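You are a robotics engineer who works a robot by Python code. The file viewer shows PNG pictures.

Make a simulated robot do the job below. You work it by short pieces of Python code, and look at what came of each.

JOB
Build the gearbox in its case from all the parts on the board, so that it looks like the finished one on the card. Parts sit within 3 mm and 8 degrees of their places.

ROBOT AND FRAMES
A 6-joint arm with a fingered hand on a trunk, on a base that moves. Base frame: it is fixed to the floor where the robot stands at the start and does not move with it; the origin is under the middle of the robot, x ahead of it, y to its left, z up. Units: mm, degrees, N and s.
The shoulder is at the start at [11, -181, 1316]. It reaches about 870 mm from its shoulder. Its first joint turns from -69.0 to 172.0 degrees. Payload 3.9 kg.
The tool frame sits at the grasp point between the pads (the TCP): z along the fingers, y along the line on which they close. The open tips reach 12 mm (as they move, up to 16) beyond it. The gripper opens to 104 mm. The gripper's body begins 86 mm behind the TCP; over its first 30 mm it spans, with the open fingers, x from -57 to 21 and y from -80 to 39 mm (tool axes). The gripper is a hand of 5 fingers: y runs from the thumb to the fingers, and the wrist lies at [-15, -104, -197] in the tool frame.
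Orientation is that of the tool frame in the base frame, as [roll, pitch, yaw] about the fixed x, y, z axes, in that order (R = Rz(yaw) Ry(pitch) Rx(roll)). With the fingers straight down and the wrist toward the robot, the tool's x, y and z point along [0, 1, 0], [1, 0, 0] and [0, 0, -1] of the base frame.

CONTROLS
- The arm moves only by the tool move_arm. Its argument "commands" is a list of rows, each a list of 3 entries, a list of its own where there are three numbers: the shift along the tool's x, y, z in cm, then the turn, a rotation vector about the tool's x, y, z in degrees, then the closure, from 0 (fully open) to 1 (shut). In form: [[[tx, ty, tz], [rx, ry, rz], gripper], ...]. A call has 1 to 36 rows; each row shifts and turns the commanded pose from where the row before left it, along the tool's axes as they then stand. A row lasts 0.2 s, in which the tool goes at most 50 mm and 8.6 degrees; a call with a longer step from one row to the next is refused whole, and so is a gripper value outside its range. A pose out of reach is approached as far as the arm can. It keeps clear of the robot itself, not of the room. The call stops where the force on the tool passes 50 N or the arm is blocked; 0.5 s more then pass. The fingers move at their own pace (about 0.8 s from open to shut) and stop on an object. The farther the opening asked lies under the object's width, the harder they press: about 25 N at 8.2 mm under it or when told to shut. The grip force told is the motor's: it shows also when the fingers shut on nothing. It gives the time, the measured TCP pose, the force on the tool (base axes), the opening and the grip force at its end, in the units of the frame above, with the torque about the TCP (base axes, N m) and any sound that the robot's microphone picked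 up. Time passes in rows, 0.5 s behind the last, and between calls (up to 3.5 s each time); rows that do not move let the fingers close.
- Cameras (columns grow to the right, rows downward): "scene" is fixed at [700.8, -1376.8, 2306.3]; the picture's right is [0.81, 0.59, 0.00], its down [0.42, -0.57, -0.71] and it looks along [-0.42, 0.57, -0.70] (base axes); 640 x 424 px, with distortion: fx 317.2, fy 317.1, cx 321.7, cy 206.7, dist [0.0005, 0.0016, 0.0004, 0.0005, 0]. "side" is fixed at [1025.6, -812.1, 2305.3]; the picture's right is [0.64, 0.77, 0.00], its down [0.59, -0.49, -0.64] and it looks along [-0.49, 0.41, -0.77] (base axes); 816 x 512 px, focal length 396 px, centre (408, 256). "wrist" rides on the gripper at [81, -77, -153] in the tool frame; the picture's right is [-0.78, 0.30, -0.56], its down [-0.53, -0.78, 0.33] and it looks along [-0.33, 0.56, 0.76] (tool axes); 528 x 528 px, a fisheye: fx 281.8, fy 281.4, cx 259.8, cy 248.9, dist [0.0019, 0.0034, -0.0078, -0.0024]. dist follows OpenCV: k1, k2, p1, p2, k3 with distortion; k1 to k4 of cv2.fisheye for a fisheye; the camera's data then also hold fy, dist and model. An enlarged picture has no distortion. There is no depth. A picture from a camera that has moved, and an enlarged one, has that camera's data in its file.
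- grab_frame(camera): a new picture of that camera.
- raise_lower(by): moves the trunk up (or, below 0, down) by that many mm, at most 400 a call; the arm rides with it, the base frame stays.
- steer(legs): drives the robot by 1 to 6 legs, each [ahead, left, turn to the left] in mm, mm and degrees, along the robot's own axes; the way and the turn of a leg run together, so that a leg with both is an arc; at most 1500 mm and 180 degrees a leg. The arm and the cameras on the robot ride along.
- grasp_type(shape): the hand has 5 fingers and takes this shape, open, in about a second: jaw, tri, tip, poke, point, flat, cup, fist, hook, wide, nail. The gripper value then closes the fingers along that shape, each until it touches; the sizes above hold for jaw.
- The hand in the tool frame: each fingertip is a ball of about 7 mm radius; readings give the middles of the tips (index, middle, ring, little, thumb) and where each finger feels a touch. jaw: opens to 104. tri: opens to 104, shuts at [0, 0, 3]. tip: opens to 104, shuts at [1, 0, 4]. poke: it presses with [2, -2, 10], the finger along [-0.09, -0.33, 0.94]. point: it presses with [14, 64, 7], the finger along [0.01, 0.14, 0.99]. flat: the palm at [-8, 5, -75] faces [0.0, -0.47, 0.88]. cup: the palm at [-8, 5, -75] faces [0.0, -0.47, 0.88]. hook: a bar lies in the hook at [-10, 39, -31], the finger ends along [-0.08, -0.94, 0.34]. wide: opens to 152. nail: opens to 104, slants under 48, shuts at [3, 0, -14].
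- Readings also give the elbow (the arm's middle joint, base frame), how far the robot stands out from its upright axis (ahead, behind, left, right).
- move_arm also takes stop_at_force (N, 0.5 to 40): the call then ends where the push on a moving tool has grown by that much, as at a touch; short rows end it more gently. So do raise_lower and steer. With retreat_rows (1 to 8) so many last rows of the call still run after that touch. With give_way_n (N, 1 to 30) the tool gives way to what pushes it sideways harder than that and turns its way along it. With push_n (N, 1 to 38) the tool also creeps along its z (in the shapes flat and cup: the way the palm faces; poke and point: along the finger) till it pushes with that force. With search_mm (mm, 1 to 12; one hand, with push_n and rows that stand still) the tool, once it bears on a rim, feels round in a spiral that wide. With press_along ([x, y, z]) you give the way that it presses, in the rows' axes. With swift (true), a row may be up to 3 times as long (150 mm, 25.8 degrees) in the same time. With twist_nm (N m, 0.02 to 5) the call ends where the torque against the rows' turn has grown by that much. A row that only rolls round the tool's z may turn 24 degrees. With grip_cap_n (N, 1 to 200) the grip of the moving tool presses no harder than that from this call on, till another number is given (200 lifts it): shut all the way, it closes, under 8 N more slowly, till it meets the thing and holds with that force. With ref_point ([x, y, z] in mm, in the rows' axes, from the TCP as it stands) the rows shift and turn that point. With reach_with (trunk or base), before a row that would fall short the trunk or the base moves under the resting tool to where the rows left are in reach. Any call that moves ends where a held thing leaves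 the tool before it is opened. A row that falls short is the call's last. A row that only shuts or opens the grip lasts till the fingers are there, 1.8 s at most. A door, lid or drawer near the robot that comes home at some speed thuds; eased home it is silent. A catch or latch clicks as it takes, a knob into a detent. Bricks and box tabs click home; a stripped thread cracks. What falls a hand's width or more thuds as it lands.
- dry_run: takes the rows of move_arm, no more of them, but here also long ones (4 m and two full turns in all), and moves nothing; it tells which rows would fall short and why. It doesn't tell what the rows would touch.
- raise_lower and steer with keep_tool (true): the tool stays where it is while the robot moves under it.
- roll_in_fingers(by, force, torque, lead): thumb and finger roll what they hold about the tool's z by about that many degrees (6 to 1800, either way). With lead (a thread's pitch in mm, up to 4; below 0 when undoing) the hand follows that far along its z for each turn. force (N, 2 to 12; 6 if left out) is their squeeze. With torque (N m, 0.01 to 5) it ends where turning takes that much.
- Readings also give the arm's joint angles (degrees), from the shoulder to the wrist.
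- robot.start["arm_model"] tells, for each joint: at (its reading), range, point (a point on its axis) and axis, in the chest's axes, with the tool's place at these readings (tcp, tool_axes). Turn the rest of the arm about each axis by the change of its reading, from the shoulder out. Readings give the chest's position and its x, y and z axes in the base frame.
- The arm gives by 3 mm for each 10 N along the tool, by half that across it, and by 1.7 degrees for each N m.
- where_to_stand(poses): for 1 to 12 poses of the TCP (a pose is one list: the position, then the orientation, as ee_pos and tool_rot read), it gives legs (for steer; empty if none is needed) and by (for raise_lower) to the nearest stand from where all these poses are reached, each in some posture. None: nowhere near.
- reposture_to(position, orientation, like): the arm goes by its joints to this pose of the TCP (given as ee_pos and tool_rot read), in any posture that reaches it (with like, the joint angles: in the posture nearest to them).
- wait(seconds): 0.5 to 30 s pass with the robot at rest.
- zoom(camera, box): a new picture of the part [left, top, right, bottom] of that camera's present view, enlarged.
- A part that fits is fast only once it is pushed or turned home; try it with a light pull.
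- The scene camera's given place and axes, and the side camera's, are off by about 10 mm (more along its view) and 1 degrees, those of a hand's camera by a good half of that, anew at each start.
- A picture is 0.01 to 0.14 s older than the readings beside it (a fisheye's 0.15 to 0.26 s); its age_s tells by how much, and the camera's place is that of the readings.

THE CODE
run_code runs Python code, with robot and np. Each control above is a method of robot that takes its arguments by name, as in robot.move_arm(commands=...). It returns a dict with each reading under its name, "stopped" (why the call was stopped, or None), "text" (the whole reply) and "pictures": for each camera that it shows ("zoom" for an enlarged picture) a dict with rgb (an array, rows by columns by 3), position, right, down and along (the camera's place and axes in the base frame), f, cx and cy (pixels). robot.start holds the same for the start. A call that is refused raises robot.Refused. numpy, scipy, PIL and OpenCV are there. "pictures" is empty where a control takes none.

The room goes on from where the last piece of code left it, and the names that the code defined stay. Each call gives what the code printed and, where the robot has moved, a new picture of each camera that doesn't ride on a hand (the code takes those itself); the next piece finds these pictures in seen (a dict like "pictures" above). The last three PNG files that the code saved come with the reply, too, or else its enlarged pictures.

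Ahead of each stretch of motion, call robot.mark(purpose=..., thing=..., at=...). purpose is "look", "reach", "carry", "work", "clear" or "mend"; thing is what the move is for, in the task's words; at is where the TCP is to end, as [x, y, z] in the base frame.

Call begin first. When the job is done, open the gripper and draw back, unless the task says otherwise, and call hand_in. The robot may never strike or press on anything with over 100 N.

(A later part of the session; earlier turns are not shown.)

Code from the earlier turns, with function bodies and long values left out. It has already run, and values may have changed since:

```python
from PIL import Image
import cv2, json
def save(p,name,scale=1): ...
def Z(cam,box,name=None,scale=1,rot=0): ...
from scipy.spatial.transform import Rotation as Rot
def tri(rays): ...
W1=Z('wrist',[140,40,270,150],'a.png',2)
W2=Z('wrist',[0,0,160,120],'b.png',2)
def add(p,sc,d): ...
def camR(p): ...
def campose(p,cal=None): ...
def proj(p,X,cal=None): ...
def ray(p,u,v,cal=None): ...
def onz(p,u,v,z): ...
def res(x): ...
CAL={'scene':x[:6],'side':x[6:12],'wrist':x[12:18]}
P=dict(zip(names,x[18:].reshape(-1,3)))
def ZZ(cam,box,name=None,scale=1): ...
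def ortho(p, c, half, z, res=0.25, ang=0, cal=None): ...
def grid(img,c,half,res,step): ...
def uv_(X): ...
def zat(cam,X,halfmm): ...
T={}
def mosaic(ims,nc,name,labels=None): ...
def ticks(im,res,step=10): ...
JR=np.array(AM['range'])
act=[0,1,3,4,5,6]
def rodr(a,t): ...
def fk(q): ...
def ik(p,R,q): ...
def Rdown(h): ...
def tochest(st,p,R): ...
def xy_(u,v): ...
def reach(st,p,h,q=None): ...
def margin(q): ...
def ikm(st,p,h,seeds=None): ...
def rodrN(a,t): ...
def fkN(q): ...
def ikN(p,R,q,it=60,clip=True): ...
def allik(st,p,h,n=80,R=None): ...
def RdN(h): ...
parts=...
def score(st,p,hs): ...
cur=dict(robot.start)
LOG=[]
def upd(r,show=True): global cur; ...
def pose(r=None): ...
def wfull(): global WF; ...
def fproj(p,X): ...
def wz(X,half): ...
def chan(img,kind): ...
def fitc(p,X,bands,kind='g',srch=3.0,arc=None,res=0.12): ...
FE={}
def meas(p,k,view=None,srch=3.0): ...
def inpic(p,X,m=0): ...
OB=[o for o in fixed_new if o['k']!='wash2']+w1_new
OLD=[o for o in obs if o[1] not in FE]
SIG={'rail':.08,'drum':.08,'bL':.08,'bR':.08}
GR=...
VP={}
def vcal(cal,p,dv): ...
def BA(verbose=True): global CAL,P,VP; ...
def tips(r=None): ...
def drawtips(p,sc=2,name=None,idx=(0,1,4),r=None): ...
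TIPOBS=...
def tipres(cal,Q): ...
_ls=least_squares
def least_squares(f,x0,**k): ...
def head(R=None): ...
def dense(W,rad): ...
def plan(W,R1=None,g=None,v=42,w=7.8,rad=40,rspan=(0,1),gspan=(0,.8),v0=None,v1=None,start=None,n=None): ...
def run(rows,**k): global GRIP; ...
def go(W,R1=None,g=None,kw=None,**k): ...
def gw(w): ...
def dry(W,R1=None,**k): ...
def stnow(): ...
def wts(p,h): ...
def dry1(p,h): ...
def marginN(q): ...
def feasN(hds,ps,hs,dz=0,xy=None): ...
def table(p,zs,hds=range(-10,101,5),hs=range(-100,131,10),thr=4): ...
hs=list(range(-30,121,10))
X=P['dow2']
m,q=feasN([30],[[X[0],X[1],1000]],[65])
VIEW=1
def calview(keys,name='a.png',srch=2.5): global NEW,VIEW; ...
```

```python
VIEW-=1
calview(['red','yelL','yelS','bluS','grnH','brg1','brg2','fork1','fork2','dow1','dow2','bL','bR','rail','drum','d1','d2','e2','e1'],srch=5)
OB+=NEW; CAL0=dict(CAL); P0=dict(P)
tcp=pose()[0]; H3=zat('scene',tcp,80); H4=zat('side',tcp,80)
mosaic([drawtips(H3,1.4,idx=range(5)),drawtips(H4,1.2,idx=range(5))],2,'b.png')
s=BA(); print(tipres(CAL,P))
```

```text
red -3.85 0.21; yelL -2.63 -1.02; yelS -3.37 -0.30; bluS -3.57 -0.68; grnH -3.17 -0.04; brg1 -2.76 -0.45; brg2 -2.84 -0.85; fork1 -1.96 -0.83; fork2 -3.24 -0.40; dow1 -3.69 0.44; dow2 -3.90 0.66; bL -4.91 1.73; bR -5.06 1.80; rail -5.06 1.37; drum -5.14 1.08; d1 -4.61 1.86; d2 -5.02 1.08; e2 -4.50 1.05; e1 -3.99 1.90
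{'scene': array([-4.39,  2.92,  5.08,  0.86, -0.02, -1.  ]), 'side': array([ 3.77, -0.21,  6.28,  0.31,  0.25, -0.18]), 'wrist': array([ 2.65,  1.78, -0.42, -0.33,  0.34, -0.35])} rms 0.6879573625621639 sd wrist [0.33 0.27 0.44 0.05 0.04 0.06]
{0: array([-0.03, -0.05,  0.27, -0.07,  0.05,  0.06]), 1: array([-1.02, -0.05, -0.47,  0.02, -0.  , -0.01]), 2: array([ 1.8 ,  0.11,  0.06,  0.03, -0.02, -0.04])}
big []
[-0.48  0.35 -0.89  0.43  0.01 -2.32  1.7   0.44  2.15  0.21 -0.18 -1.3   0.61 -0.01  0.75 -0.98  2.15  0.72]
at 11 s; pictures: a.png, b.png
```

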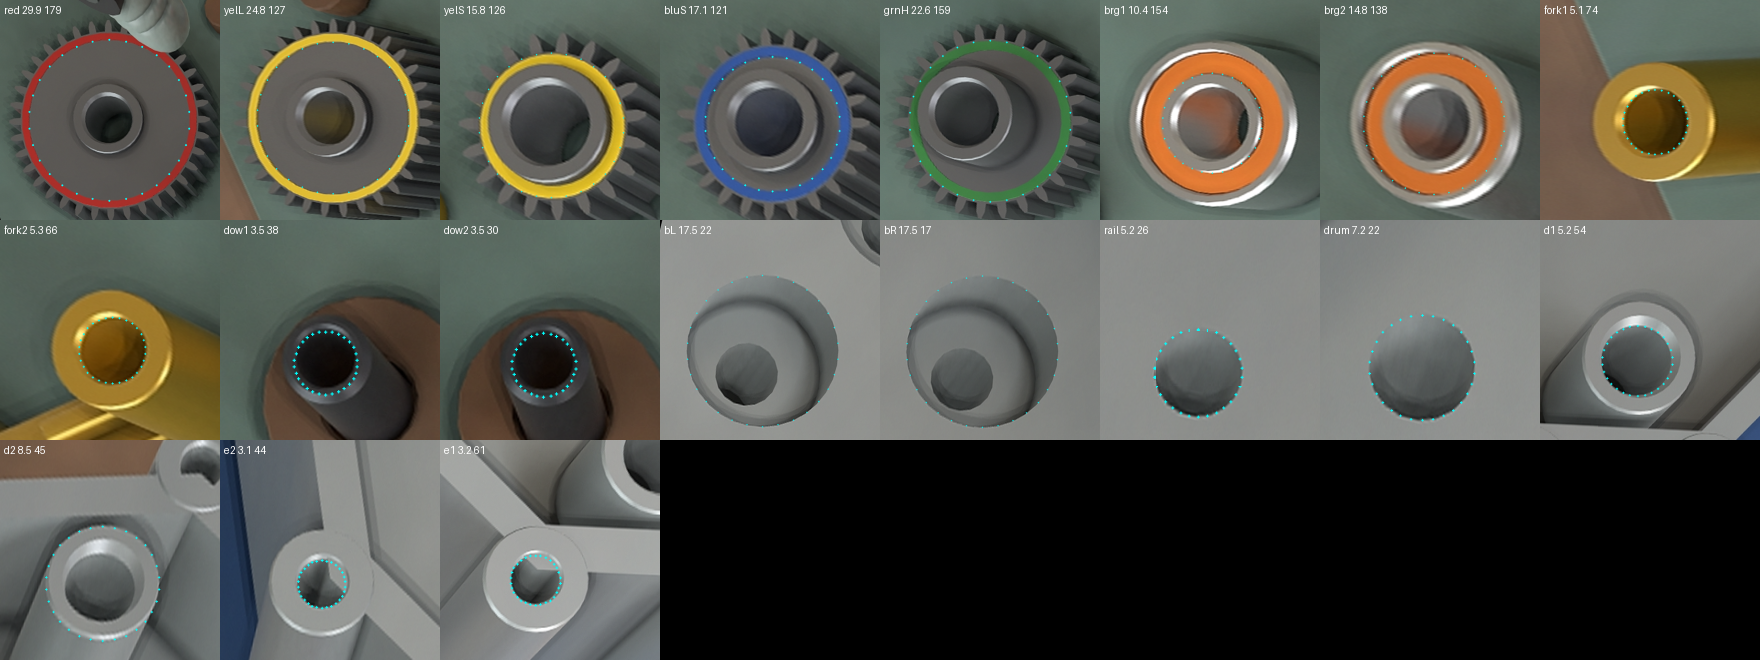

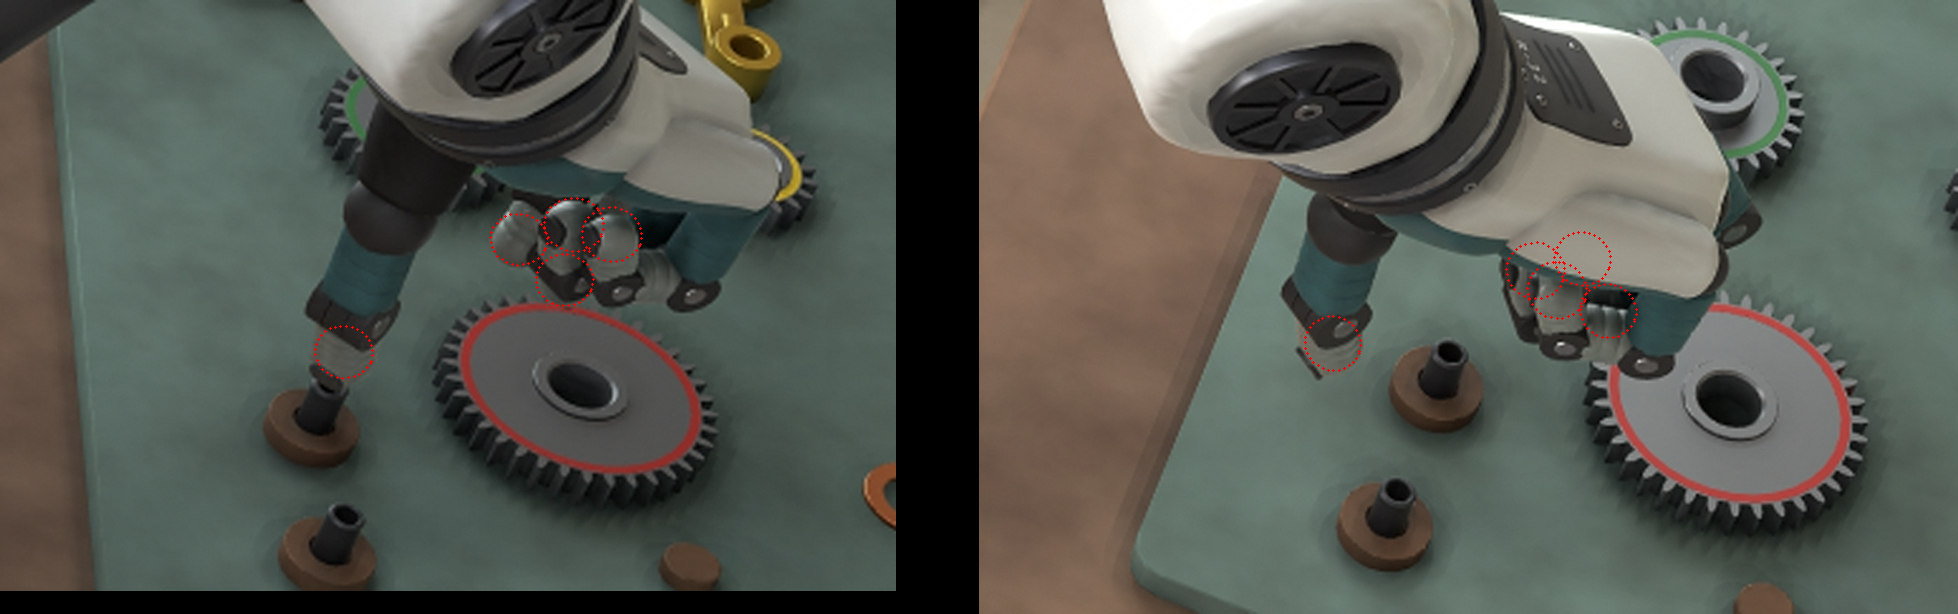

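```python
import re
TIPV=[1]*len(TIPOBS)
def BA(verbose=True):
    global CAL,P,VP
    nm=sorted({o['k'] for o in OB}|{o[1] for o in OLD}); vs=sorted({o['view'] for o in OB if o['view'] is not None})
    def sg(o): return SIG.get(o['k'],.3 if o['k'][0]=='e' else .2 if o['k'][:3] in('was','dow','for','d1','d2','brg') else .1)*(2 if o['view']==0 else 1)
    W=[np.linalg.norm(P[o['k']]-campose(o['p'])[0])/o['p']['f']/sg(o) for o in OB]
    VPIC={o['view']:o['p'] for o in OB if o['view'] is not None}
    def res(x):
        cal={'scene':x[:6],'side':x[6:12],'wrist':x[12:18]}; Q=dict(zip(nm,x[18:18+3*len(nm)].reshape(-1,3))); D=dict(zip(vs,x[18+3*len(nm):].reshape(-1,6)))
        r=[]; cache={}
        def cp(p,view):
            key=(p['cam'],view)
            if key not in cache: cache[key]=campose(p,vcal(cal,p,D.get(view)))
            return cache[key]
        def pj(p,X,view):
            o,R=cp(p,view); Y=(X-o)@R; return np.array([p['f']*Y[0]/Y[2]+p['cx'],p['f']*Y[1]/Y[2]+p['cy']])
        for o,w in zip(OB,W): r.append((pj(o['p'],Q[o['k']],o['view'])-o['uv'])*w)
        for p,n,u,v in OLD: r.append((pj(p,Q[n],0 if p['cam']=='wrist' else None)-[u,v])/1.0)
        r+=[x[:6]/[8,8,15,.8,.8,.8],x[6:12]/[8,8,15,.8,.8,.8],x[12:18]/[4,4,6,.5,.5,.5]]
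        for d in D.values(): r.append(d/[1.5,1.5,1.5,.15,.15,.15])
        for g in GR:
            z=np.array([Q[k][2] for k in g if k in Q]); r.append((z-z.mean())/0.03)
        for (p,X,uv,sc,s_),v in zip(TIPOBS,TIPV):
            if p['cam']=='wrist': u=proj(p,X,cal)
            else:
                o0,R0=campose(VPIC[v],cal); o1,R1=cp(VPIC[v],v); u=pj(p,o1+R1@((X-o0)@R0),None)
            r.append((u-((np.array(uv)+.5)/sc-.5))*np.linalg.norm(X-np.array(p['position']))/p['f']/s_)
        return np.concatenate(r)
    x0=np.concatenate([CAL['scene'],CAL['side'],CAL['wrist']]+[P[k] for k in nm]+[VP.get(v,np.zeros(6)) for v in vs])
    s=least_squares(res,x0,x_scale='jac'); x=s.x
    CAL={'scene':x[:6],'side':x[6:12],'wrist':x[12:18]}; P.update(dict(zip(nm,x[18:18+3*len(nm)].reshape(-1,3).copy()))); VP=dict(zip(vs,x[18+3*len(nm):].reshape(-1,6)))
    sd=np.sqrt(np.diag(np.linalg.inv(s.jac.T@s.jac)))
    if verbose:
        print(CAL,'rms',np.sqrt(np.mean(s.fun**2)),'sd wrist',sd[12:18]); print(VP); print('tips',s.fun[-2*len(TIPOBS):])
        print('big',[(o['p']['cam'],o['view'],o['k'],np.round(s.fun[2*i:2*i+2],1).tolist()) for i,o in enumerate(OB) if np.abs(s.fun[2*i:2*i+2]).max()>2.5])
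    return s
s=BA()
for k in ['dow1','dow2','d1','d2','bL','bR','rail','drum','red','brg1','wash1']: print(k,P[k])
print(np.linalg.norm(P['bL']-P['bR']))
TI=wz((tips()[0]+tips()[1])/2,22); TT=wz(tips()[4],22)
mosaic([drawtips(TI,1.5),drawtips(TT,1.5)],2,'a.png'); print(cur['fingertips'])
print([ (proj(p,tips()[i])+.5)*1.5-.5 for p,i in((TI,0),(TI,1),(TT,4))])
```

```text
{'scene': array([-3.88,  0.83, 14.12,  0.83,  0.06, -0.92]), 'side': array([ 3.97, -1.65, 13.53,  0.28,  0.3 , -0.09]), 'wrist': array([ 2.08,  1.28,  0.14, -0.37,  0.42, -0.24])} rms 0.4627409145909609 sd wrist [0.47 0.5  0.7  0.12 0.1  0.14]
{0: array([-0.97, -0.29,  0.07, -0.07,  0.03,  0.05]), 1: array([-0.96,  0.85, -0.51,  0.02, -0.  , -0.03]), 2: array([ 2.23,  0.86, -0.39,  0.02, -0.09, -0.07])}
tips [ 0.04  0.9  -0.3   0.96  0.51 -1.55  0.94  0.45  0.98  0.29 -1.12 -1.29  0.2  -0.14 -0.02 -1.11  1.27  0.6 ]
big []
dow1 [611.89 138.86 911.9 ]
dow2 [632.25  93.44 911.9 ]
d1 [668.04 -70.65 930.  ]
d2 [829.56 -75.41 930.01]
bL [718.3  -70.83 918.2 ]
bR [ 753.84 -105.68  918.22]
rail [769.54 -54.08 918.21]
drum [794.64 -28.43 918.22]
red [669.07 192.92 901.75]
brg1 [567.9  386.77 900.78]
wash1 [759.18 219.37 890.94]
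49.779276725340544
[[9.1, 37.5, 4.1], [-7.7, 36.8, 4.1], [-25.1, -6.7, -55.2], [-35.7, -7.5, -61.9], [0.4, -37.6, 3.2]]
[array([304.43, 327.59]), array([481.5 , 461.02]), array([408.82, 369.89])]
at 11 s; pictures: a.png
```

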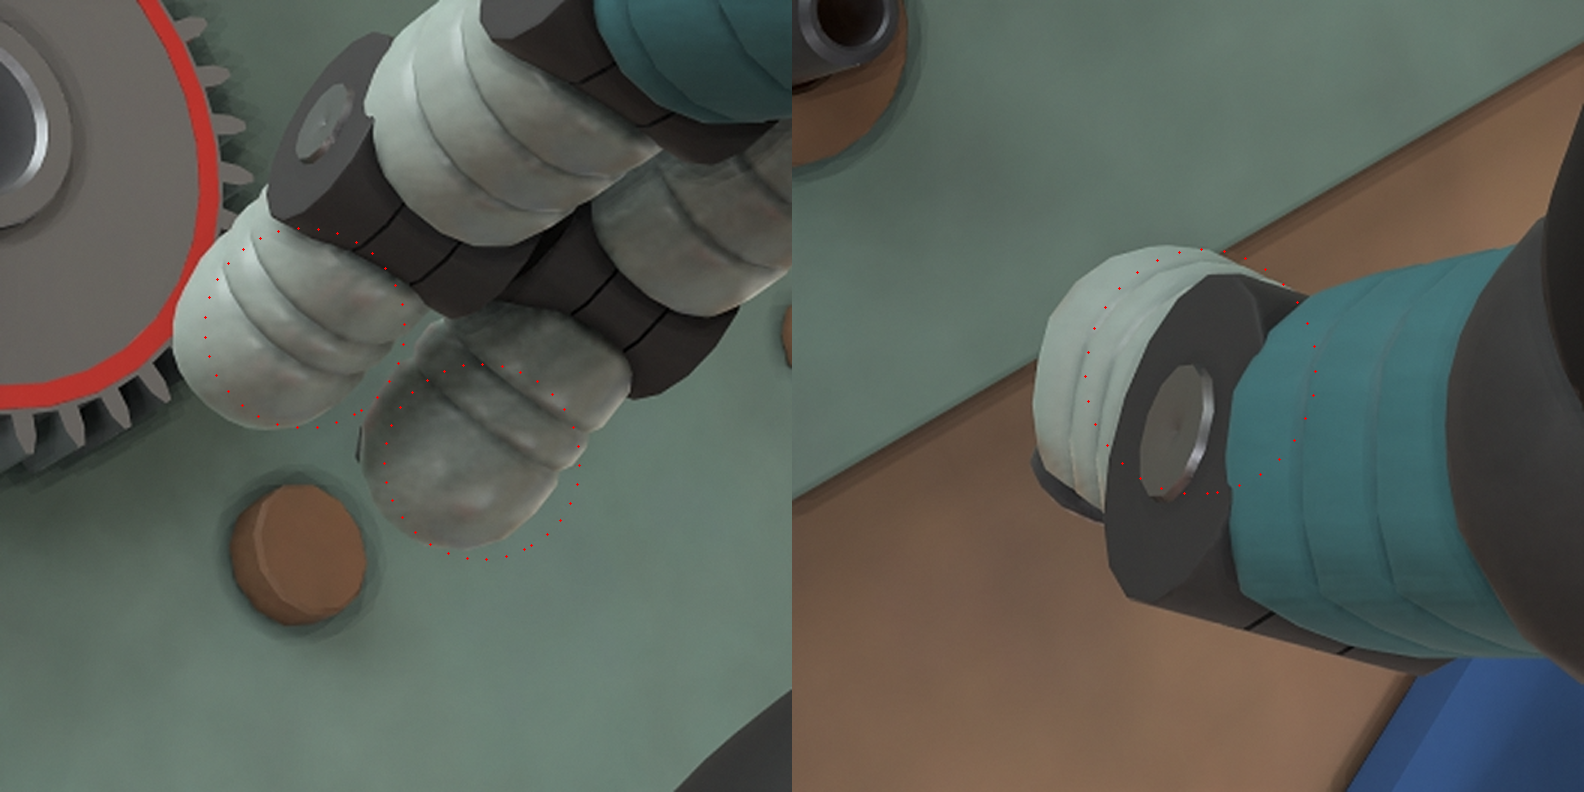

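```python
def camintool(p,r):
    t,R=pose(r); return (np.array(p['position'])-t)@R, R.T@camR(p)
a0,B0=camintool(W1,robot.start); print(a0,B0.T.round(4).tolist())
for p,r in ((TIPOBS[0][0],LOG[1]),(TI,cur),(WF,cur)):
    a,B=camintool(p,r); print(a,np.degrees(Rot.from_matrix(B0.T@B).as_rotvec()),p['position'],r['ee_pos'])
```

```text
[  79.2   -77.73 -152.04] [[-0.7774, 0.2973, -0.5543], [-0.5351, -0.7758, 0.3344], [-0.3306, 0.5566, 0.7622]]
[  81.28  -76.48 -151.82] [-0.08  0.16 -0.01] [ 472.7   82.5 1218. ] [572.1, 32.6, 1065.9]
[  82.74  -77.74 -151.34] [-0.02  0.12 -0.06] [ 525.7   59.2 1151. ] [633.9, 94.2, 999.8]
[  82.74  -77.74 -151.34] [-0.02  0.12 -0.06] [ 525.7   59.2 1151. ] [633.9, 94.2, 999.8]
at 11 s; pictures: none, as the robot has not moved
```

```python
A0=np.array([81,-77,-153.])
def rigid(p,r=None):
    t,R=pose(r); p.setdefault('given',np.array(p['position'])); p['position']=t+R@A0; p['_R']=R@B0; return p
rv={0:robot.start,1:LOG[1],2:cur}
for o in OB:
    if o['view'] is not None: rigid(o['p'],rv[o['view']])
for p in (W1,W2): rigid(p,robot.start)
for p,*_ in TIPOBS[:3]: rigid(p,LOG[1])
for p in (TI,TT,WF): rigid(p)
def ZZ(cam,box,name=None,scale=1):
    p=Z(cam,box,name,scale); p['cam']=cam
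    return rigid(p) if cam=='wrist' else p
def wfull():
    global WF
    WF=robot.grab_frame(camera='wrist')['pictures']['wrist']; WF['cam']='wrist'; return rigid(WF)
tp=tips().copy()
TIPOBS+=[(TI,tp[0],(272,335),1.5,.4),(TI,tp[1],(455,453),1.5,.4),(TT,tp[4],(363,365),1.5,.7)]; TIPV+=[2,2,2]
s=BA()
for k in ['dow1','dow2','d1','d2','bL','bR','rail','drum','red','brg1','wash1']: print(k,P[k])
print(np.linalg.norm(P['bL']-P['bR']))
```

```text
{'scene': array([-2.93,  0.51, 15.16,  0.83,  0.09, -0.89]), 'side': array([ 4.75, -1.48, 14.1 ,  0.28,  0.31, -0.06]), 'wrist': array([ 1.8 ,  1.32,  1.18, -0.43,  0.51, -0.25])} rms 0.4747609064480318 sd wrist [0.4  0.46 0.65 0.12 0.1  0.14]
{0: array([-0.15,  0.26,  0.12, -0.03, -0.04,  0.09]), 1: array([-0.92, -0.33,  0.02, -0.01,  0.07, -0.  ]), 2: array([ 1.06,  0.73, -0.68,  0.03, -0.06, -0.1 ])}
tips [-0.37  0.63 -0.7   0.7   0.2  -1.76  1.05  0.54  0.98  0.33 -1.12 -1.33  0.39 -0.06  0.11 -1.17  1.37  0.62  0.45 -1.24 -0.32  1.56  1.04  0.98]
big []
dow1 [612.94 139.13 912.36]
dow2 [633.26  93.73 912.36]
d1 [668.93 -70.26 930.44]
d2 [830.33 -75.11 930.45]
bL [719.16 -70.47 918.65]
bR [ 754.65 -105.32  918.67]
rail [770.36 -53.76 918.67]
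drum [795.46 -28.15 918.67]
red [670.11 193.11 902.21]
brg1 [569.11 386.88 901.24]
wash1 [760.17 219.49 891.41]
49.743455138628455
at 11 s; pictures: none, as the robot has not moved
```

```python
_BAsrc=None
GRD=[('bL','bR',50.0,.03)]
# rescale the world softly by the known centre distance
_old_ls=least_squares
def least_squares(f,x0,**k):
    if k.get('x_scale')=='jac':
        nm=sorted({o['k'] for o in OB}|{o[1] for o in OLD}); i,j=nm.index('bL'),nm.index('bR')
        g=lambda x:np.concatenate([f(x)[:0],(lambda r:np.concatenate([r[:-2*len(TIPOBS)],[(np.linalg.norm(x[18+3*i:21+3*i]-x[18+3*j:21+3*j])-50)/.04],r[-2*len(TIPOBS):]]))(f(x))]) if False else (lambda r:np.concatenate([r[:-2*len(TIPOBS)],[(np.linalg.norm(x[18+3*i:21+3*i]-x[18+3*j:21+3*j])-50)/.04],r[-2*len(TIPOBS):]]))(f(x))
        return _old_ls(g,x0,**k)
    return _old_ls(f,x0,**k)
s=BA(); print(np.linalg.norm(P['bL']-P['bR']),P['dow2'],P['red'],P['bL'])
DV=VP[2].copy()
def truepose():
    t,R=pose(); p=dict(cam='wrist',position=t+R@A0,_R=R@B0); o0,R0=campose(p); o1,R1=campose(p,{'wrist':CAL['wrist']+DV})
    Q=R1@R0.T; return o1+Q@(t-o0),Q@R
def fixpic(p):
    # picture posed by the located hand
    t,R=truepose(); q=dict(p); q['position']=t+R@A0; q['_R']=R@B0; return q
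def loc(keys,srch=3.0,name='loc.png',keep=True,minscore=10):
    global DV,VIEW,NEW
    wfull(); VIEW+=1; NEW=[]
    for k in keys:
        p=wz(P[k],FE[k][0][-1][1]+8)
        if p is not None and inpic(p,P[k],10): NEW.append(meas(p,k,VIEW,srch=srch))
    use=[o for o in NEW if o['s']>minscore]
    def res(d):
        r=[d/[1.5,1.5,1.5,.12,.12,.12]]
        for o in use: r.append((proj(o['p'],P[o['k']],{'wrist':CAL['wrist']+d})-o['uv'])*np.linalg.norm(P[o['k']]-o['p']['position'])/o['p']['f']/.15)
        return np.concatenate(r)
    s=_ls(res,np.zeros(6),loss='cauchy',f_scale=2.); s=_ls(res,_ls(res,np.zeros(6),loss='soft_l1').x,loss='cauchy',f_scale=2.); DV=s.x
    for o,e in zip(use,s.fun[6:].reshape(-1,2)): o['e']=np.linalg.norm(e)*.15
    if name: mosaic([cv2.resize(o['vis'],(160,160),interpolation=cv2.INTER_AREA) for o in NEW],8,name,['%s %.1f %.0f'%(o['k'],o['r'],o['s']) for o in NEW])
    t,R=truepose(); print('loc',t,'off',t-pose()[0],'tilt',np.degrees(R[:2,2]),'head %.2f'%head(R),' '.join('%s:%.2f'%(o['k'],o['e']) for o in use))
    NEW=[o for o in use if o['e']<.6]
    return t,R
def go(W,R1=None,g=None,kw=None,check=True,**k):
    global DV
    t,R=truepose(); rows=plan(W,R1,g,start=(t,R),**k)
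    if check:
        d=robot.dry_run(commands=rows)['text']
        if 'every row is in reach' not in d: raise RuntimeError(d)
    r=run(rows,**(kw or {})); p,R=truepose()
    print('  rows',len(rows),'err',p-np.array(W[-1]),'head %.1f'%head(R),'q',np.round(r['joint angles']).astype(int).tolist()); return r
X=P['dow2']; print(truepose()[0])
r=go([[X[0],X[1],932]],65,gw(26)); print(r['fingertips'])
loc(['red','yelS','grnH','brg1','fork2','dow1','dow2','bL','bR','d1'])
save(WF,'w.png',1.5)
```

```text
{'scene': array([-5.26,  0.39,  7.67,  0.82,  0.07, -0.91]), 'side': array([ 4.01, -1.99,  7.56,  0.28,  0.3 , -0.07]), 'wrist': array([ 1.82,  1.3 ,  0.49, -0.42,  0.5 , -0.27])} rms 0.4818013612484278 sd wrist [0.4  0.46 0.49 0.12 0.1  0.14]
{0: array([ 0.33,  1.02,  0.06, -0.03, -0.03,  0.09]), 1: array([-1.  , -0.68,  0.05, -0.  ,  0.08, -0.  ]), 2: array([ 1.2 ,  0.32, -0.12,  0.04, -0.05, -0.1 ])}
tips [-0.37  0.84 -0.78  0.85  0.29 -2.12  0.77  0.32  1.33  0.29 -1.11 -1.34  0.17 -0.31  0.23 -1.19  1.68  0.65  0.49 -1.13 -0.39  1.6   1.13  0.64]
big []
49.98698000045864 [633.68  94.25 911.7 ] [670.65 194.06 901.5 ] [719.99 -70.59 918.02]
[ 634.79   93.91 1000.42]
t 12.6 pos [631.9, 92.6, 932.1] rot [179.9, -0.2, 154.9] F [-0.5, 0.3, 0.3] T [-0.03, 0.03, 0.01] w 26.8 gf 0.1 stop None ["joints allow a turn about the tool's z of: [50.0, -60.0]"]
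  rows 4 err [-0.89 -1.95  0.72] head 65.0 q [3, 25, 0, 120, 42, -84, -18]
[[9.4, 18.8, 3.5], [-8.6, 19.3, 3.7], [-25.0, -7.3, -55.6], [-35.7, -7.5, -61.9], [0.0, -19.2, 2.2]]
loc [632.78  94.23 932.5 ] off [0.88 1.63 0.4 ] tilt [-0.16 -0.02] head 64.89 red:0.06 yelS:0.08 grnH:0.02 brg1:0.10 fork2:0.00 dow1:0.01 dow2:0.06 bL:0.14 bR:0.04 d1:0.34
at 13 s; pictures: scene, side, loc.png, w.png
```

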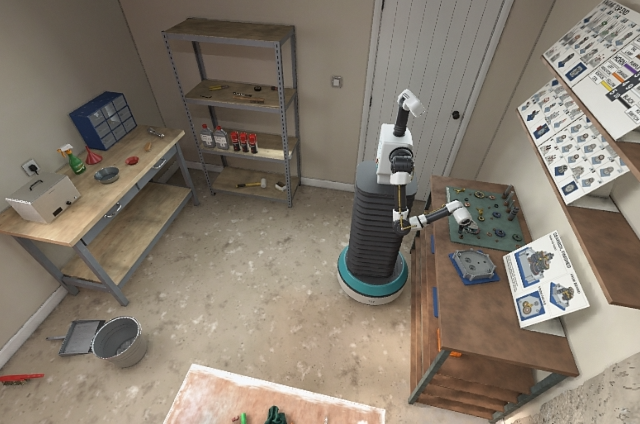

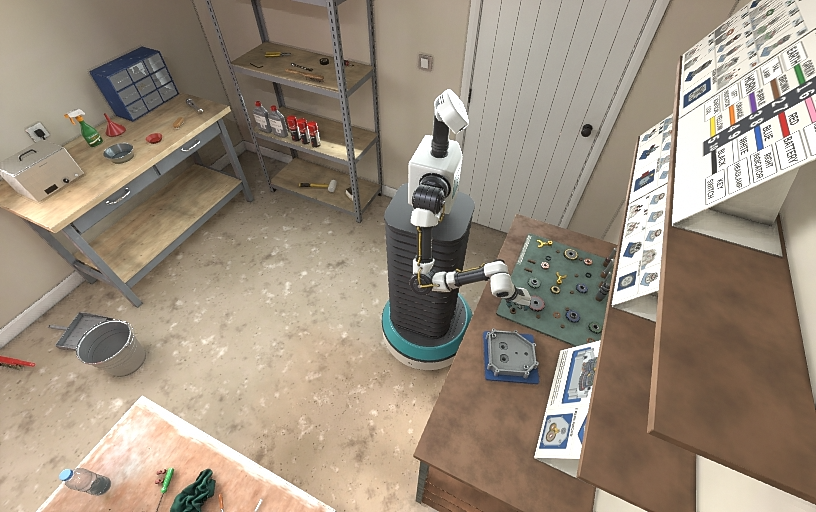

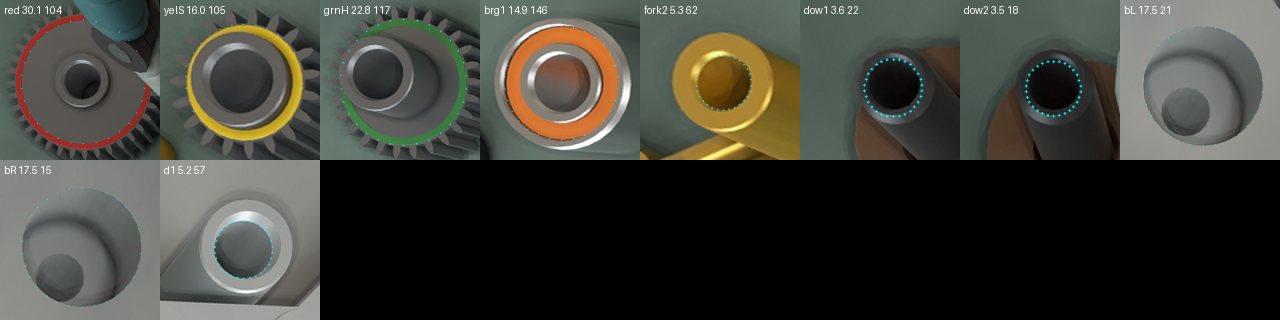

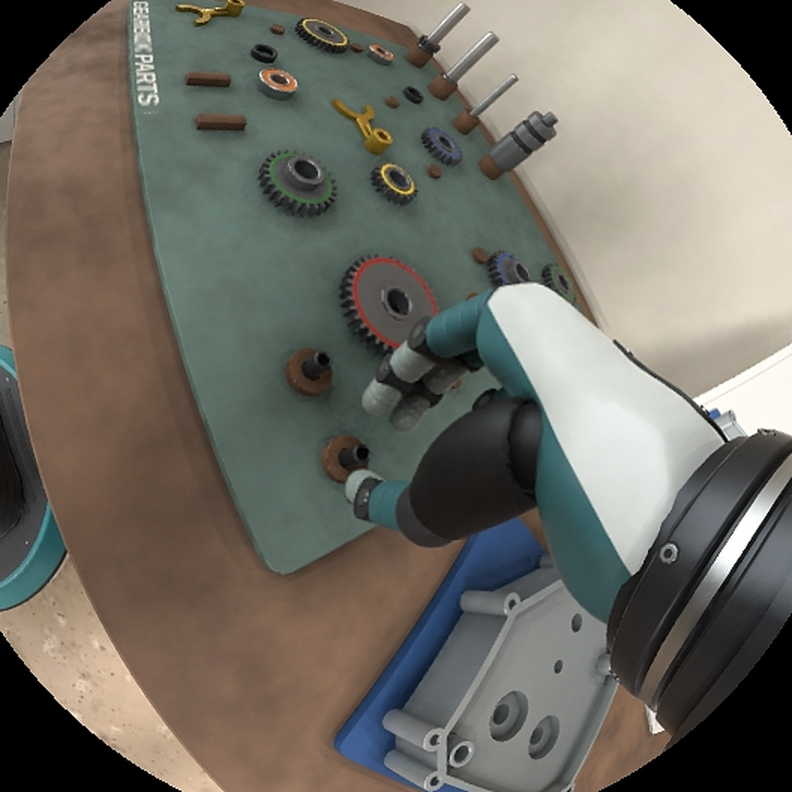

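```python
OB+=NEW
def setest(t,R):
    # choose DV so that truepose() gives (t,R) under the present reading
    global DV
    tr,Rr=pose(); o0=tr+Rr@A0; R0=Rr@B0; o1,R1=campose(dict(cam='wrist',position=t+R@A0,_R=R@B0))
    DV=np.concatenate([R0.T@(o1-o0),np.degrees(Rot.from_matrix(R0.T@R1).as_rotvec())])-CAL['wrist']
def endpose(t,R,rows):
    for s_,r_,g_ in rows: t=t+R@np.array(s_)*10; R=R@Rot.from_rotvec(np.radians(r_)).as_matrix()
    return t,R
def runrows(rows,check=False,**kw):
    t,R=truepose()
    if check:
        d=robot.dry_run(commands=rows)['text']
        if 'every row is in reach' not in d: raise RuntimeError(d)
    r=run(rows,**kw); te,Re=endpose(t,R,rows)
    free=r['stopped'] is None and not any(k in kw for k in('push_n','give_way_n','search_mm')) and np.linalg.norm(pose()[0]-te)<5 and np.linalg.norm(r['wrist_force'])<3.5
    if free: setest(te,Re)
    print('  rows',len(rows),'free' if free else 'NOT free','est',truepose()[0],'head %.1f'%head(truepose()[1]),'q',np.round(r['joint angles']).astype(int).tolist()); return r
def go(W,R1=None,g=None,kw=None,check=True,tail=(),**k):
    rows=plan(W,R1,g,start=truepose(),**k)+[[[0,0,0],[0,0,0],float(x)] for x in tail]
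    return runrows(rows,check,**(kw or {}))
def touch(r=None):
    r=r or cur; print({k:v for k,v in r.items() if k not in('text','pictures','time_s','ee_pos','tool_rot','wrist_force','torque','gripper_width','grasp_force','shape','joint angles','elbow','trunk travel left (down, up)','robot x, y, heading','stands out','chest position','chest axes','stopped')})
X=P['dow2']; G_=np.array([X[0],X[1],912])-Rdown(65)@[0.3,2,0]
r=go([G_],65,tail=[1.0],kw=dict(grip_cap_n=12)); touch()
loc(['yelS','grnH','brg1','fork2','dow1','bL','bR','d1'])
p=wz(P['dow2'],24); drawtips(p,1.5,'a.png')
```

```text
t 14.9 pos [632.8, 93.0, 911.4] rot [179.9, -0.1, 154.9] F [0.7, -0.2, -0.1] T [0.04, 0.02, -0.01] w 3.8 gf 8.3 stop None ['touch: [[5.1, 4.1, 3.2], [-3.8, 2.6, 7.2], -, -, [1.1, -4.3, 3.4]]', "joints allow a turn about the tool's z of: [50.0, -60.0]"]
  rows 3 free est [633.1   92.31 912.  ] head 65.0 q [2, 24, 0, 117, 41, -82, -21]
{'fingertips': [[9.4, 7.9, 4.3], [-8.9, 5.2, 4.4], [-24.9, -6.8, -56.2], [-36.1, -8.0, -62.7], [0.1, -10.0, 2.3]], 'touch': [[5.1, 4.1, 3.2], [-3.8, 2.6, 7.2], None, None, [1.1, -4.3, 3.4]], "joints allow a turn about the tool's z of": [50.0, -60.0]}
loc [633.84  93.07 911.16] off [ 1.04  0.07 -0.24] tilt [-0.07  0.03] head 64.88 yelS:0.11 grnH:0.10 brg1:0.15 fork2:0.01 dow1:0.09 bL:0.25 bR:0.02 d1:0.32
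at 15 s; pictures: scene, side, loc.png, a.png
```

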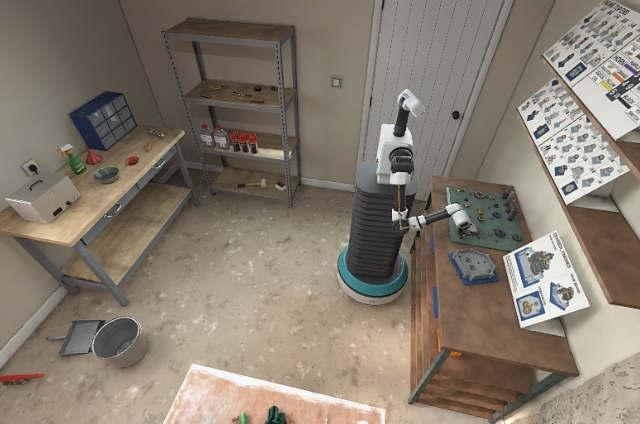

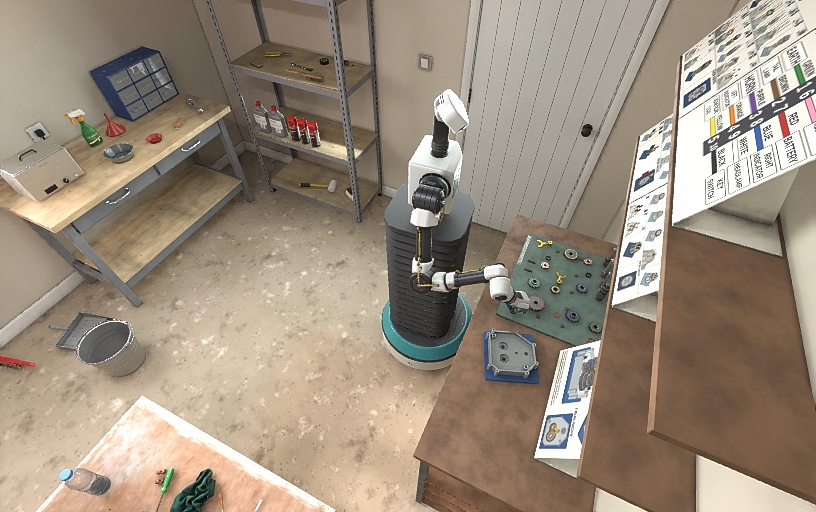

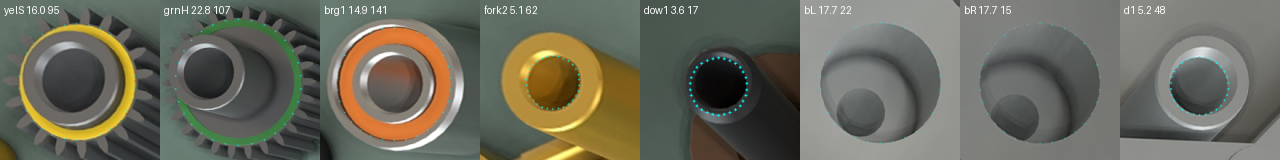

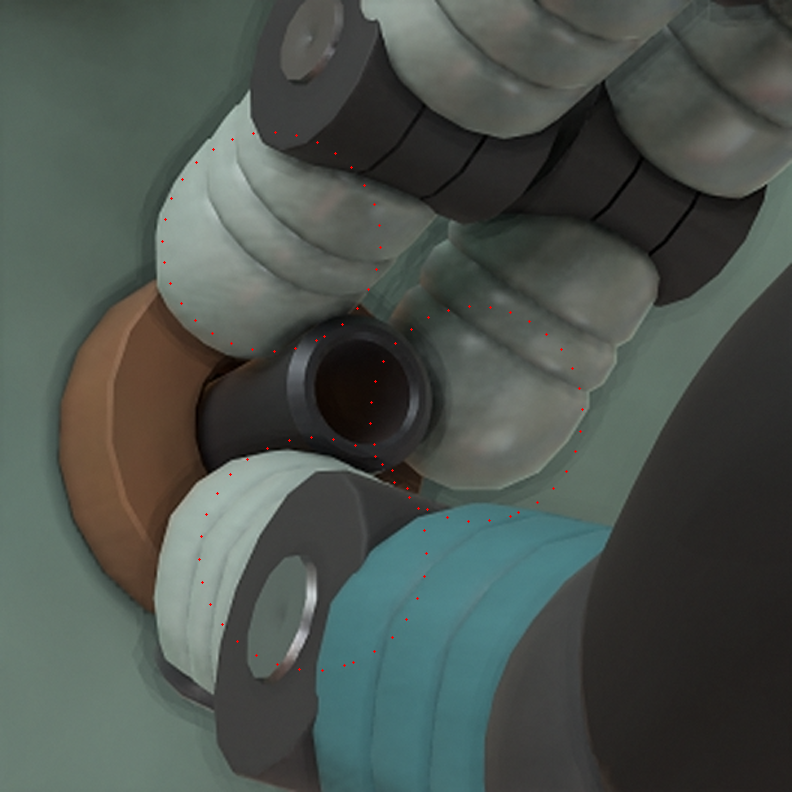

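```python
tg,Rg=truepose()
p=fixpic(wz(P['dow2'],14)); Y,rb,s_,vis=fitc(p,P['dow2'],[(2.8,4.2)],'g'); HELD=(Y-tg)@Rg; print('dowel top in tool',HELD,rb,s_)
X=P['d2']; tgt=np.array([X[0],X[1],958])-Rdown(65)@[HELD[0],HELD[1],0]
robot.mark(purpose='carry',thing='dowel',at=[float(tgt[0]),float(tgt[1]),941])
r=go([[tg[0],tg[1],975],[tgt[0],tgt[1],975],tgt],65,rad=30); touch()
loc(['bL','bR','rail','drum','d1','d2','e1','e2','e3','red','dow1','wash1'])
t,R=truepose(); p=fixpic(wz(t+[0,0,-14],26)); save(p,'a.png',1.5)
mosaic([zat('side',t+[0,0,-15],30)['rgb'],zat('scene',t+[0,0,-15],30)['rgb']],2,'b.png')
```

```text
dowel top in tool [ 2.27 -0.3  -0.53] 3.3999999999999995 10.13224510553972
t 17.5 pos [834.6, -74.7, 956.8] rot [-180.0, 0.0, 155.4] F [-0.1, -0.4, 0.7] T [-0.01, 0.0, -0.01] w 0.2 gf 8.1 stop None ['touch: [[5.1, 6.9, 3.5], [-4.0, 2.8, 2.0], -, -, [0.4, -1.3, 1.7]]', "joints allow a turn about the tool's z of: [170.0, -20.0]"]
  rows 10 free est [833.85 -75.9  958.  ] head 65.0 q [34, 44, 0, 65, 66, -81, -52]
{'fingertips': [[9.2, 8.4, 4.8], [-8.6, -0.3, 2.3], [-24.6, -3.3, -66.8], [-36.6, -6.2, -70.6], [-0.5, -5.9, 1.7]], 'touch': [[5.1, 6.9, 3.5], [-4.0, 2.8, 2.0], None, None, [0.4, -1.3, 1.7]], "joints allow a turn about the tool's z of": [170.0, -20.0]}
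loc [835.17 -74.83 957.77] off [ 0.57 -0.13  0.97] tilt [-0.13 -0.  ] head 65.37 bL:0.19 bR:0.68 rail:0.19 drum:0.16 d1:0.16 d2:0.25 e2:0.15 e3:0.20 red:0.27 dow1:0.85 wash1:0.17
at 18 s; pictures: scene, side, loc.png, a.png, b.png
```

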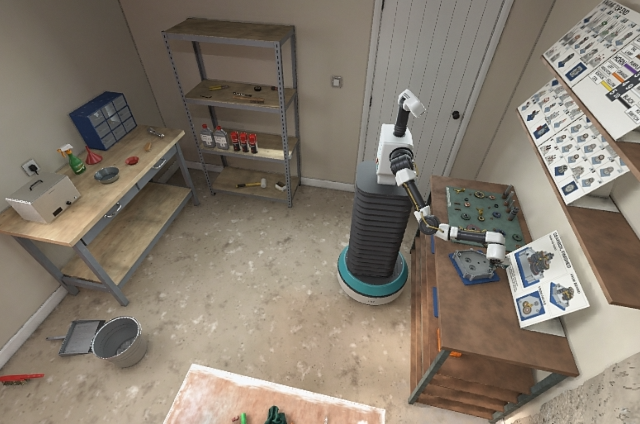

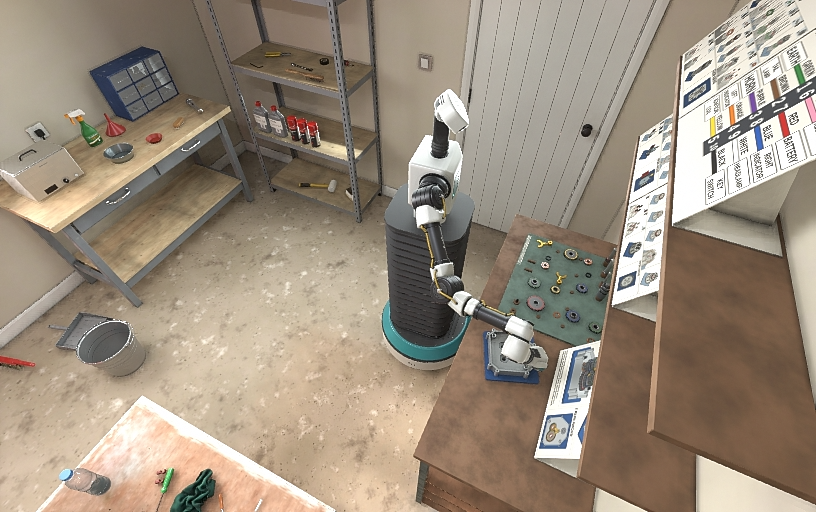

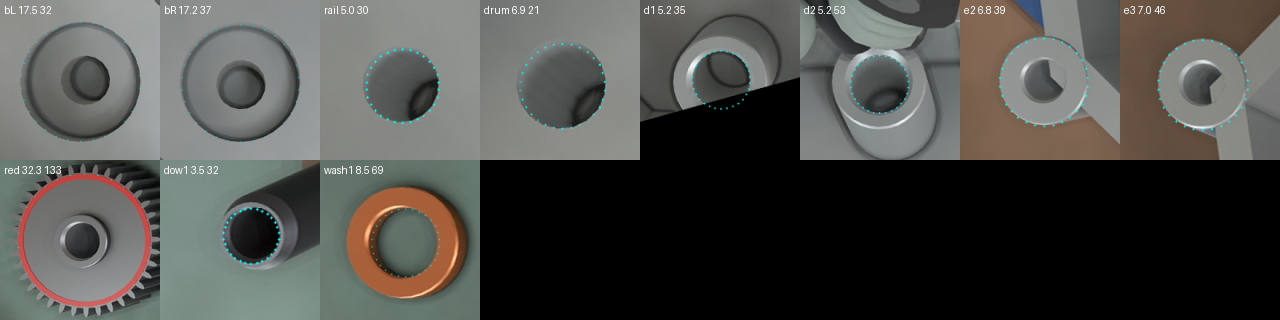

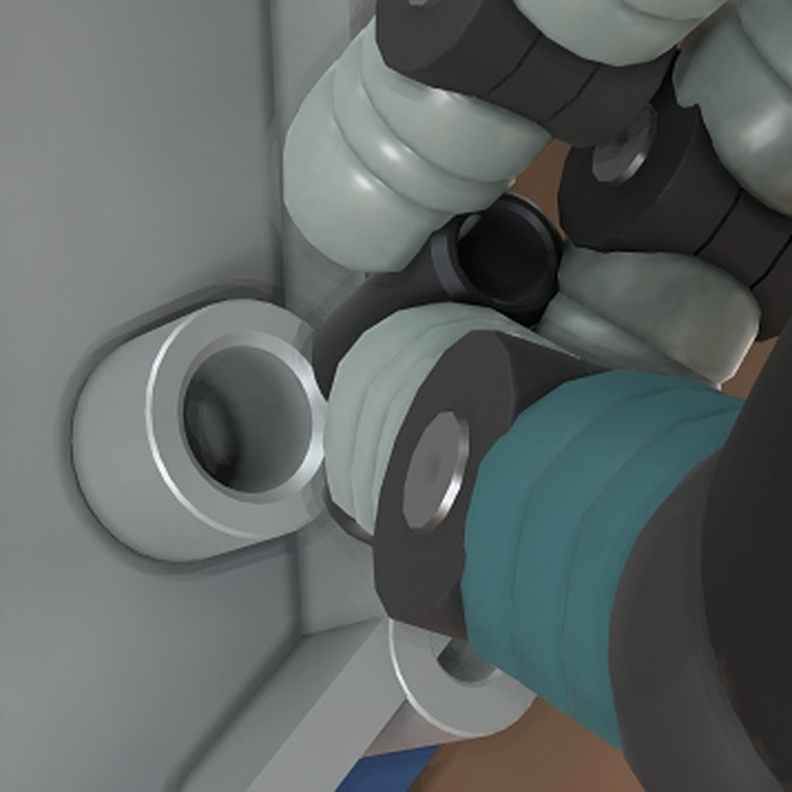

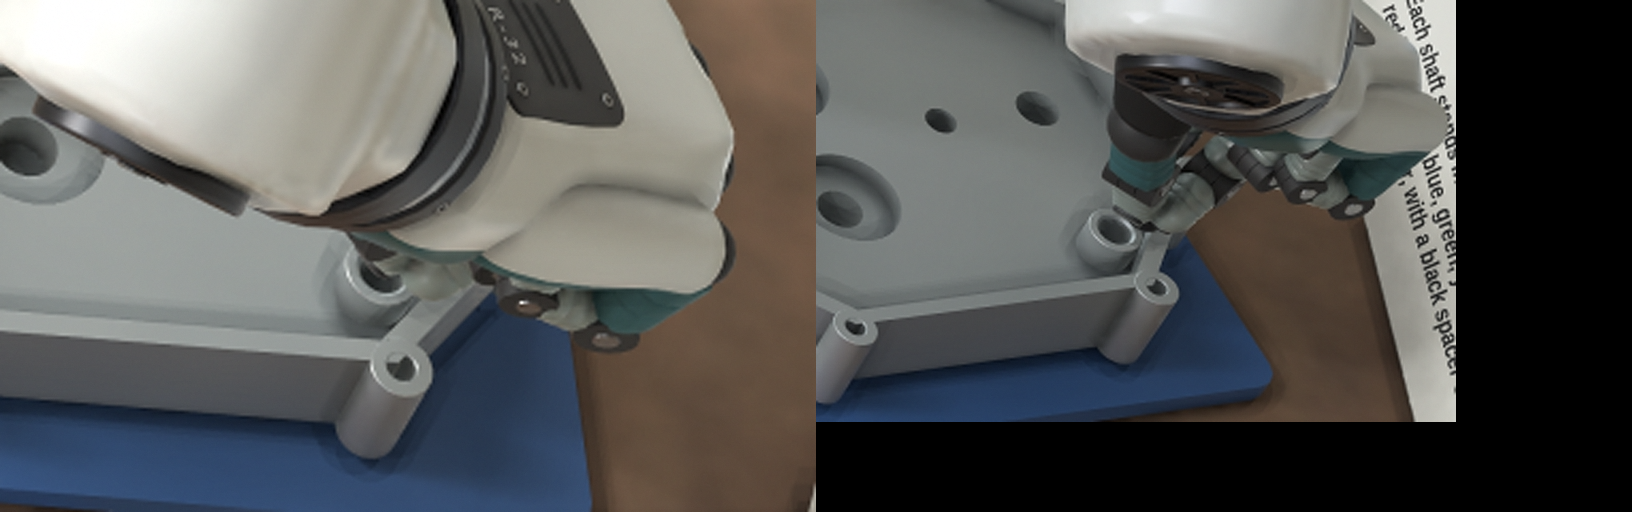

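```python
def drawcyl(im,p,C,ax,r,L,sc,col=(0,255,255),step=8):
    ax=np.array(ax,float); ax/=np.linalg.norm(ax); a=np.cross(ax,[1,0,0]); a/=np.linalg.norm(a); b=np.cross(ax,a)
    def dot(X):
        u,v=(proj(p,X)+.5)*sc-.5; cv2.circle(im,(int(round(u)),int(round(v))),1,col,-1)
    for l in ([0,L] if L else [0]):
        for t in np.radians(np.arange(0,360,step)): dot(C+ax*l+r*(a*np.cos(t)+b*np.sin(t)))
    if L:
        d=C-campose(p)[0]; n=np.cross(d,ax); n/=np.linalg.norm(n)
        for l in np.linspace(0,L,int(abs(L))+2):
            for s_ in(1,-1): dot(C+ax*l+s_*r*n)
    return im
def big(p,sc,gamma=1.0):
    im=cv2.resize(np.ascontiguousarray(p['rgb']),None,fx=sc,fy=sc,interpolation=cv2.INTER_CUBIC)
    return (255*(im/255.)**gamma).astype(np.uint8)
t,R=truepose(); p=fixpic(wz(t+[0,2,-12],17))
Y0=onz(p,*proj(p,t+R@[0.7,3.9,-0.5]),t[2]+0.5)
Y,rb,s_,vis=fitc(p,Y0,[(2.8,4.2)],'g',srch=5); print((Y-t)@R,rb,s_)
im=big(p,2,.6); drawcyl(im,p,Y+[0,0,-.3],[0,0,-1],5,21,2); drawcyl(im,p,Y,[0,0,-1],3.5,0,2,(255,0,0)); drawcyl(im,p,P['d2'],[0,0,-1],5.2,0,2,(255,255,0)); Image.fromarray(im).save('a.png'); PD=p
```

```text
[ 3.01  5.12 -0.5 ] 3.2499999999999996 9.375032971572256
at 18 s; pictures: a.png
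```

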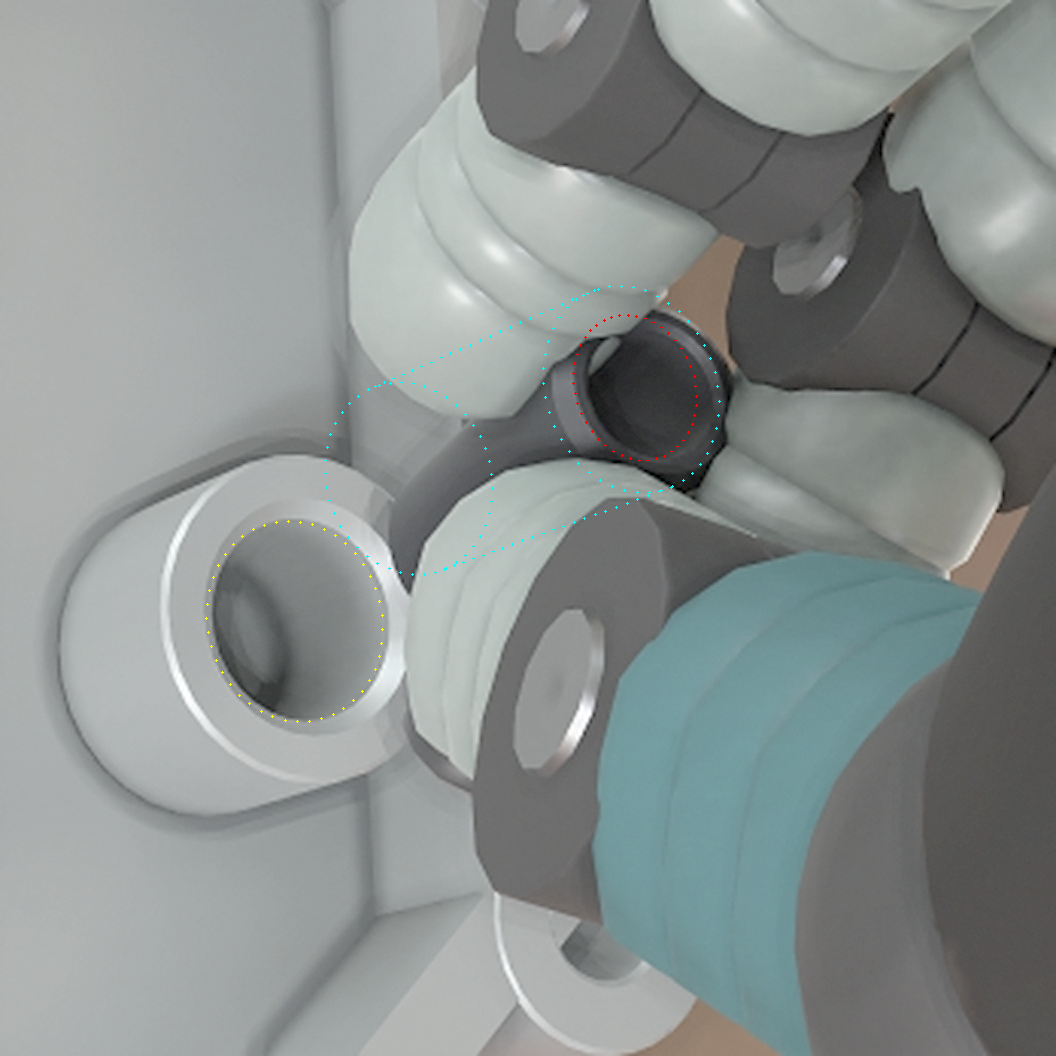

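```python
PS=zat('scene',t+[0,0,-15],22); Image.fromarray(big(PS,1.7,.55)).save('b.png')
PD2=fixpic(wz(t+[0,3,-10],11)); Image.fromarray(big(PD2,2,.5)).save('a.png')
p=T['dow2']['side']; im=big(p,1,.6); 
q=zat('side',P['dow1']+[0,0,-10],22); im=big(q,1.4,.6); drawcyl(im,q,P['dow1'],[0,0,-1],5,22,1.4); drawcyl(im,q,P['dow2']+[0,0,-22],[0,0,1],13,6,1.4)
q2=zat('side',P['dow2']+[0,0,-18],22); im2=big(q2,1.4,.6); drawcyl(im2,q2,P['dow2']+[0,0,-22.2],[0,0,1],5.5,6,1.4)
mosaic([im[:,200:950],im2[:,200:950]],2,'c.png')
```

```text
at 18 s; pictures: b.png, a.png, c.png
```

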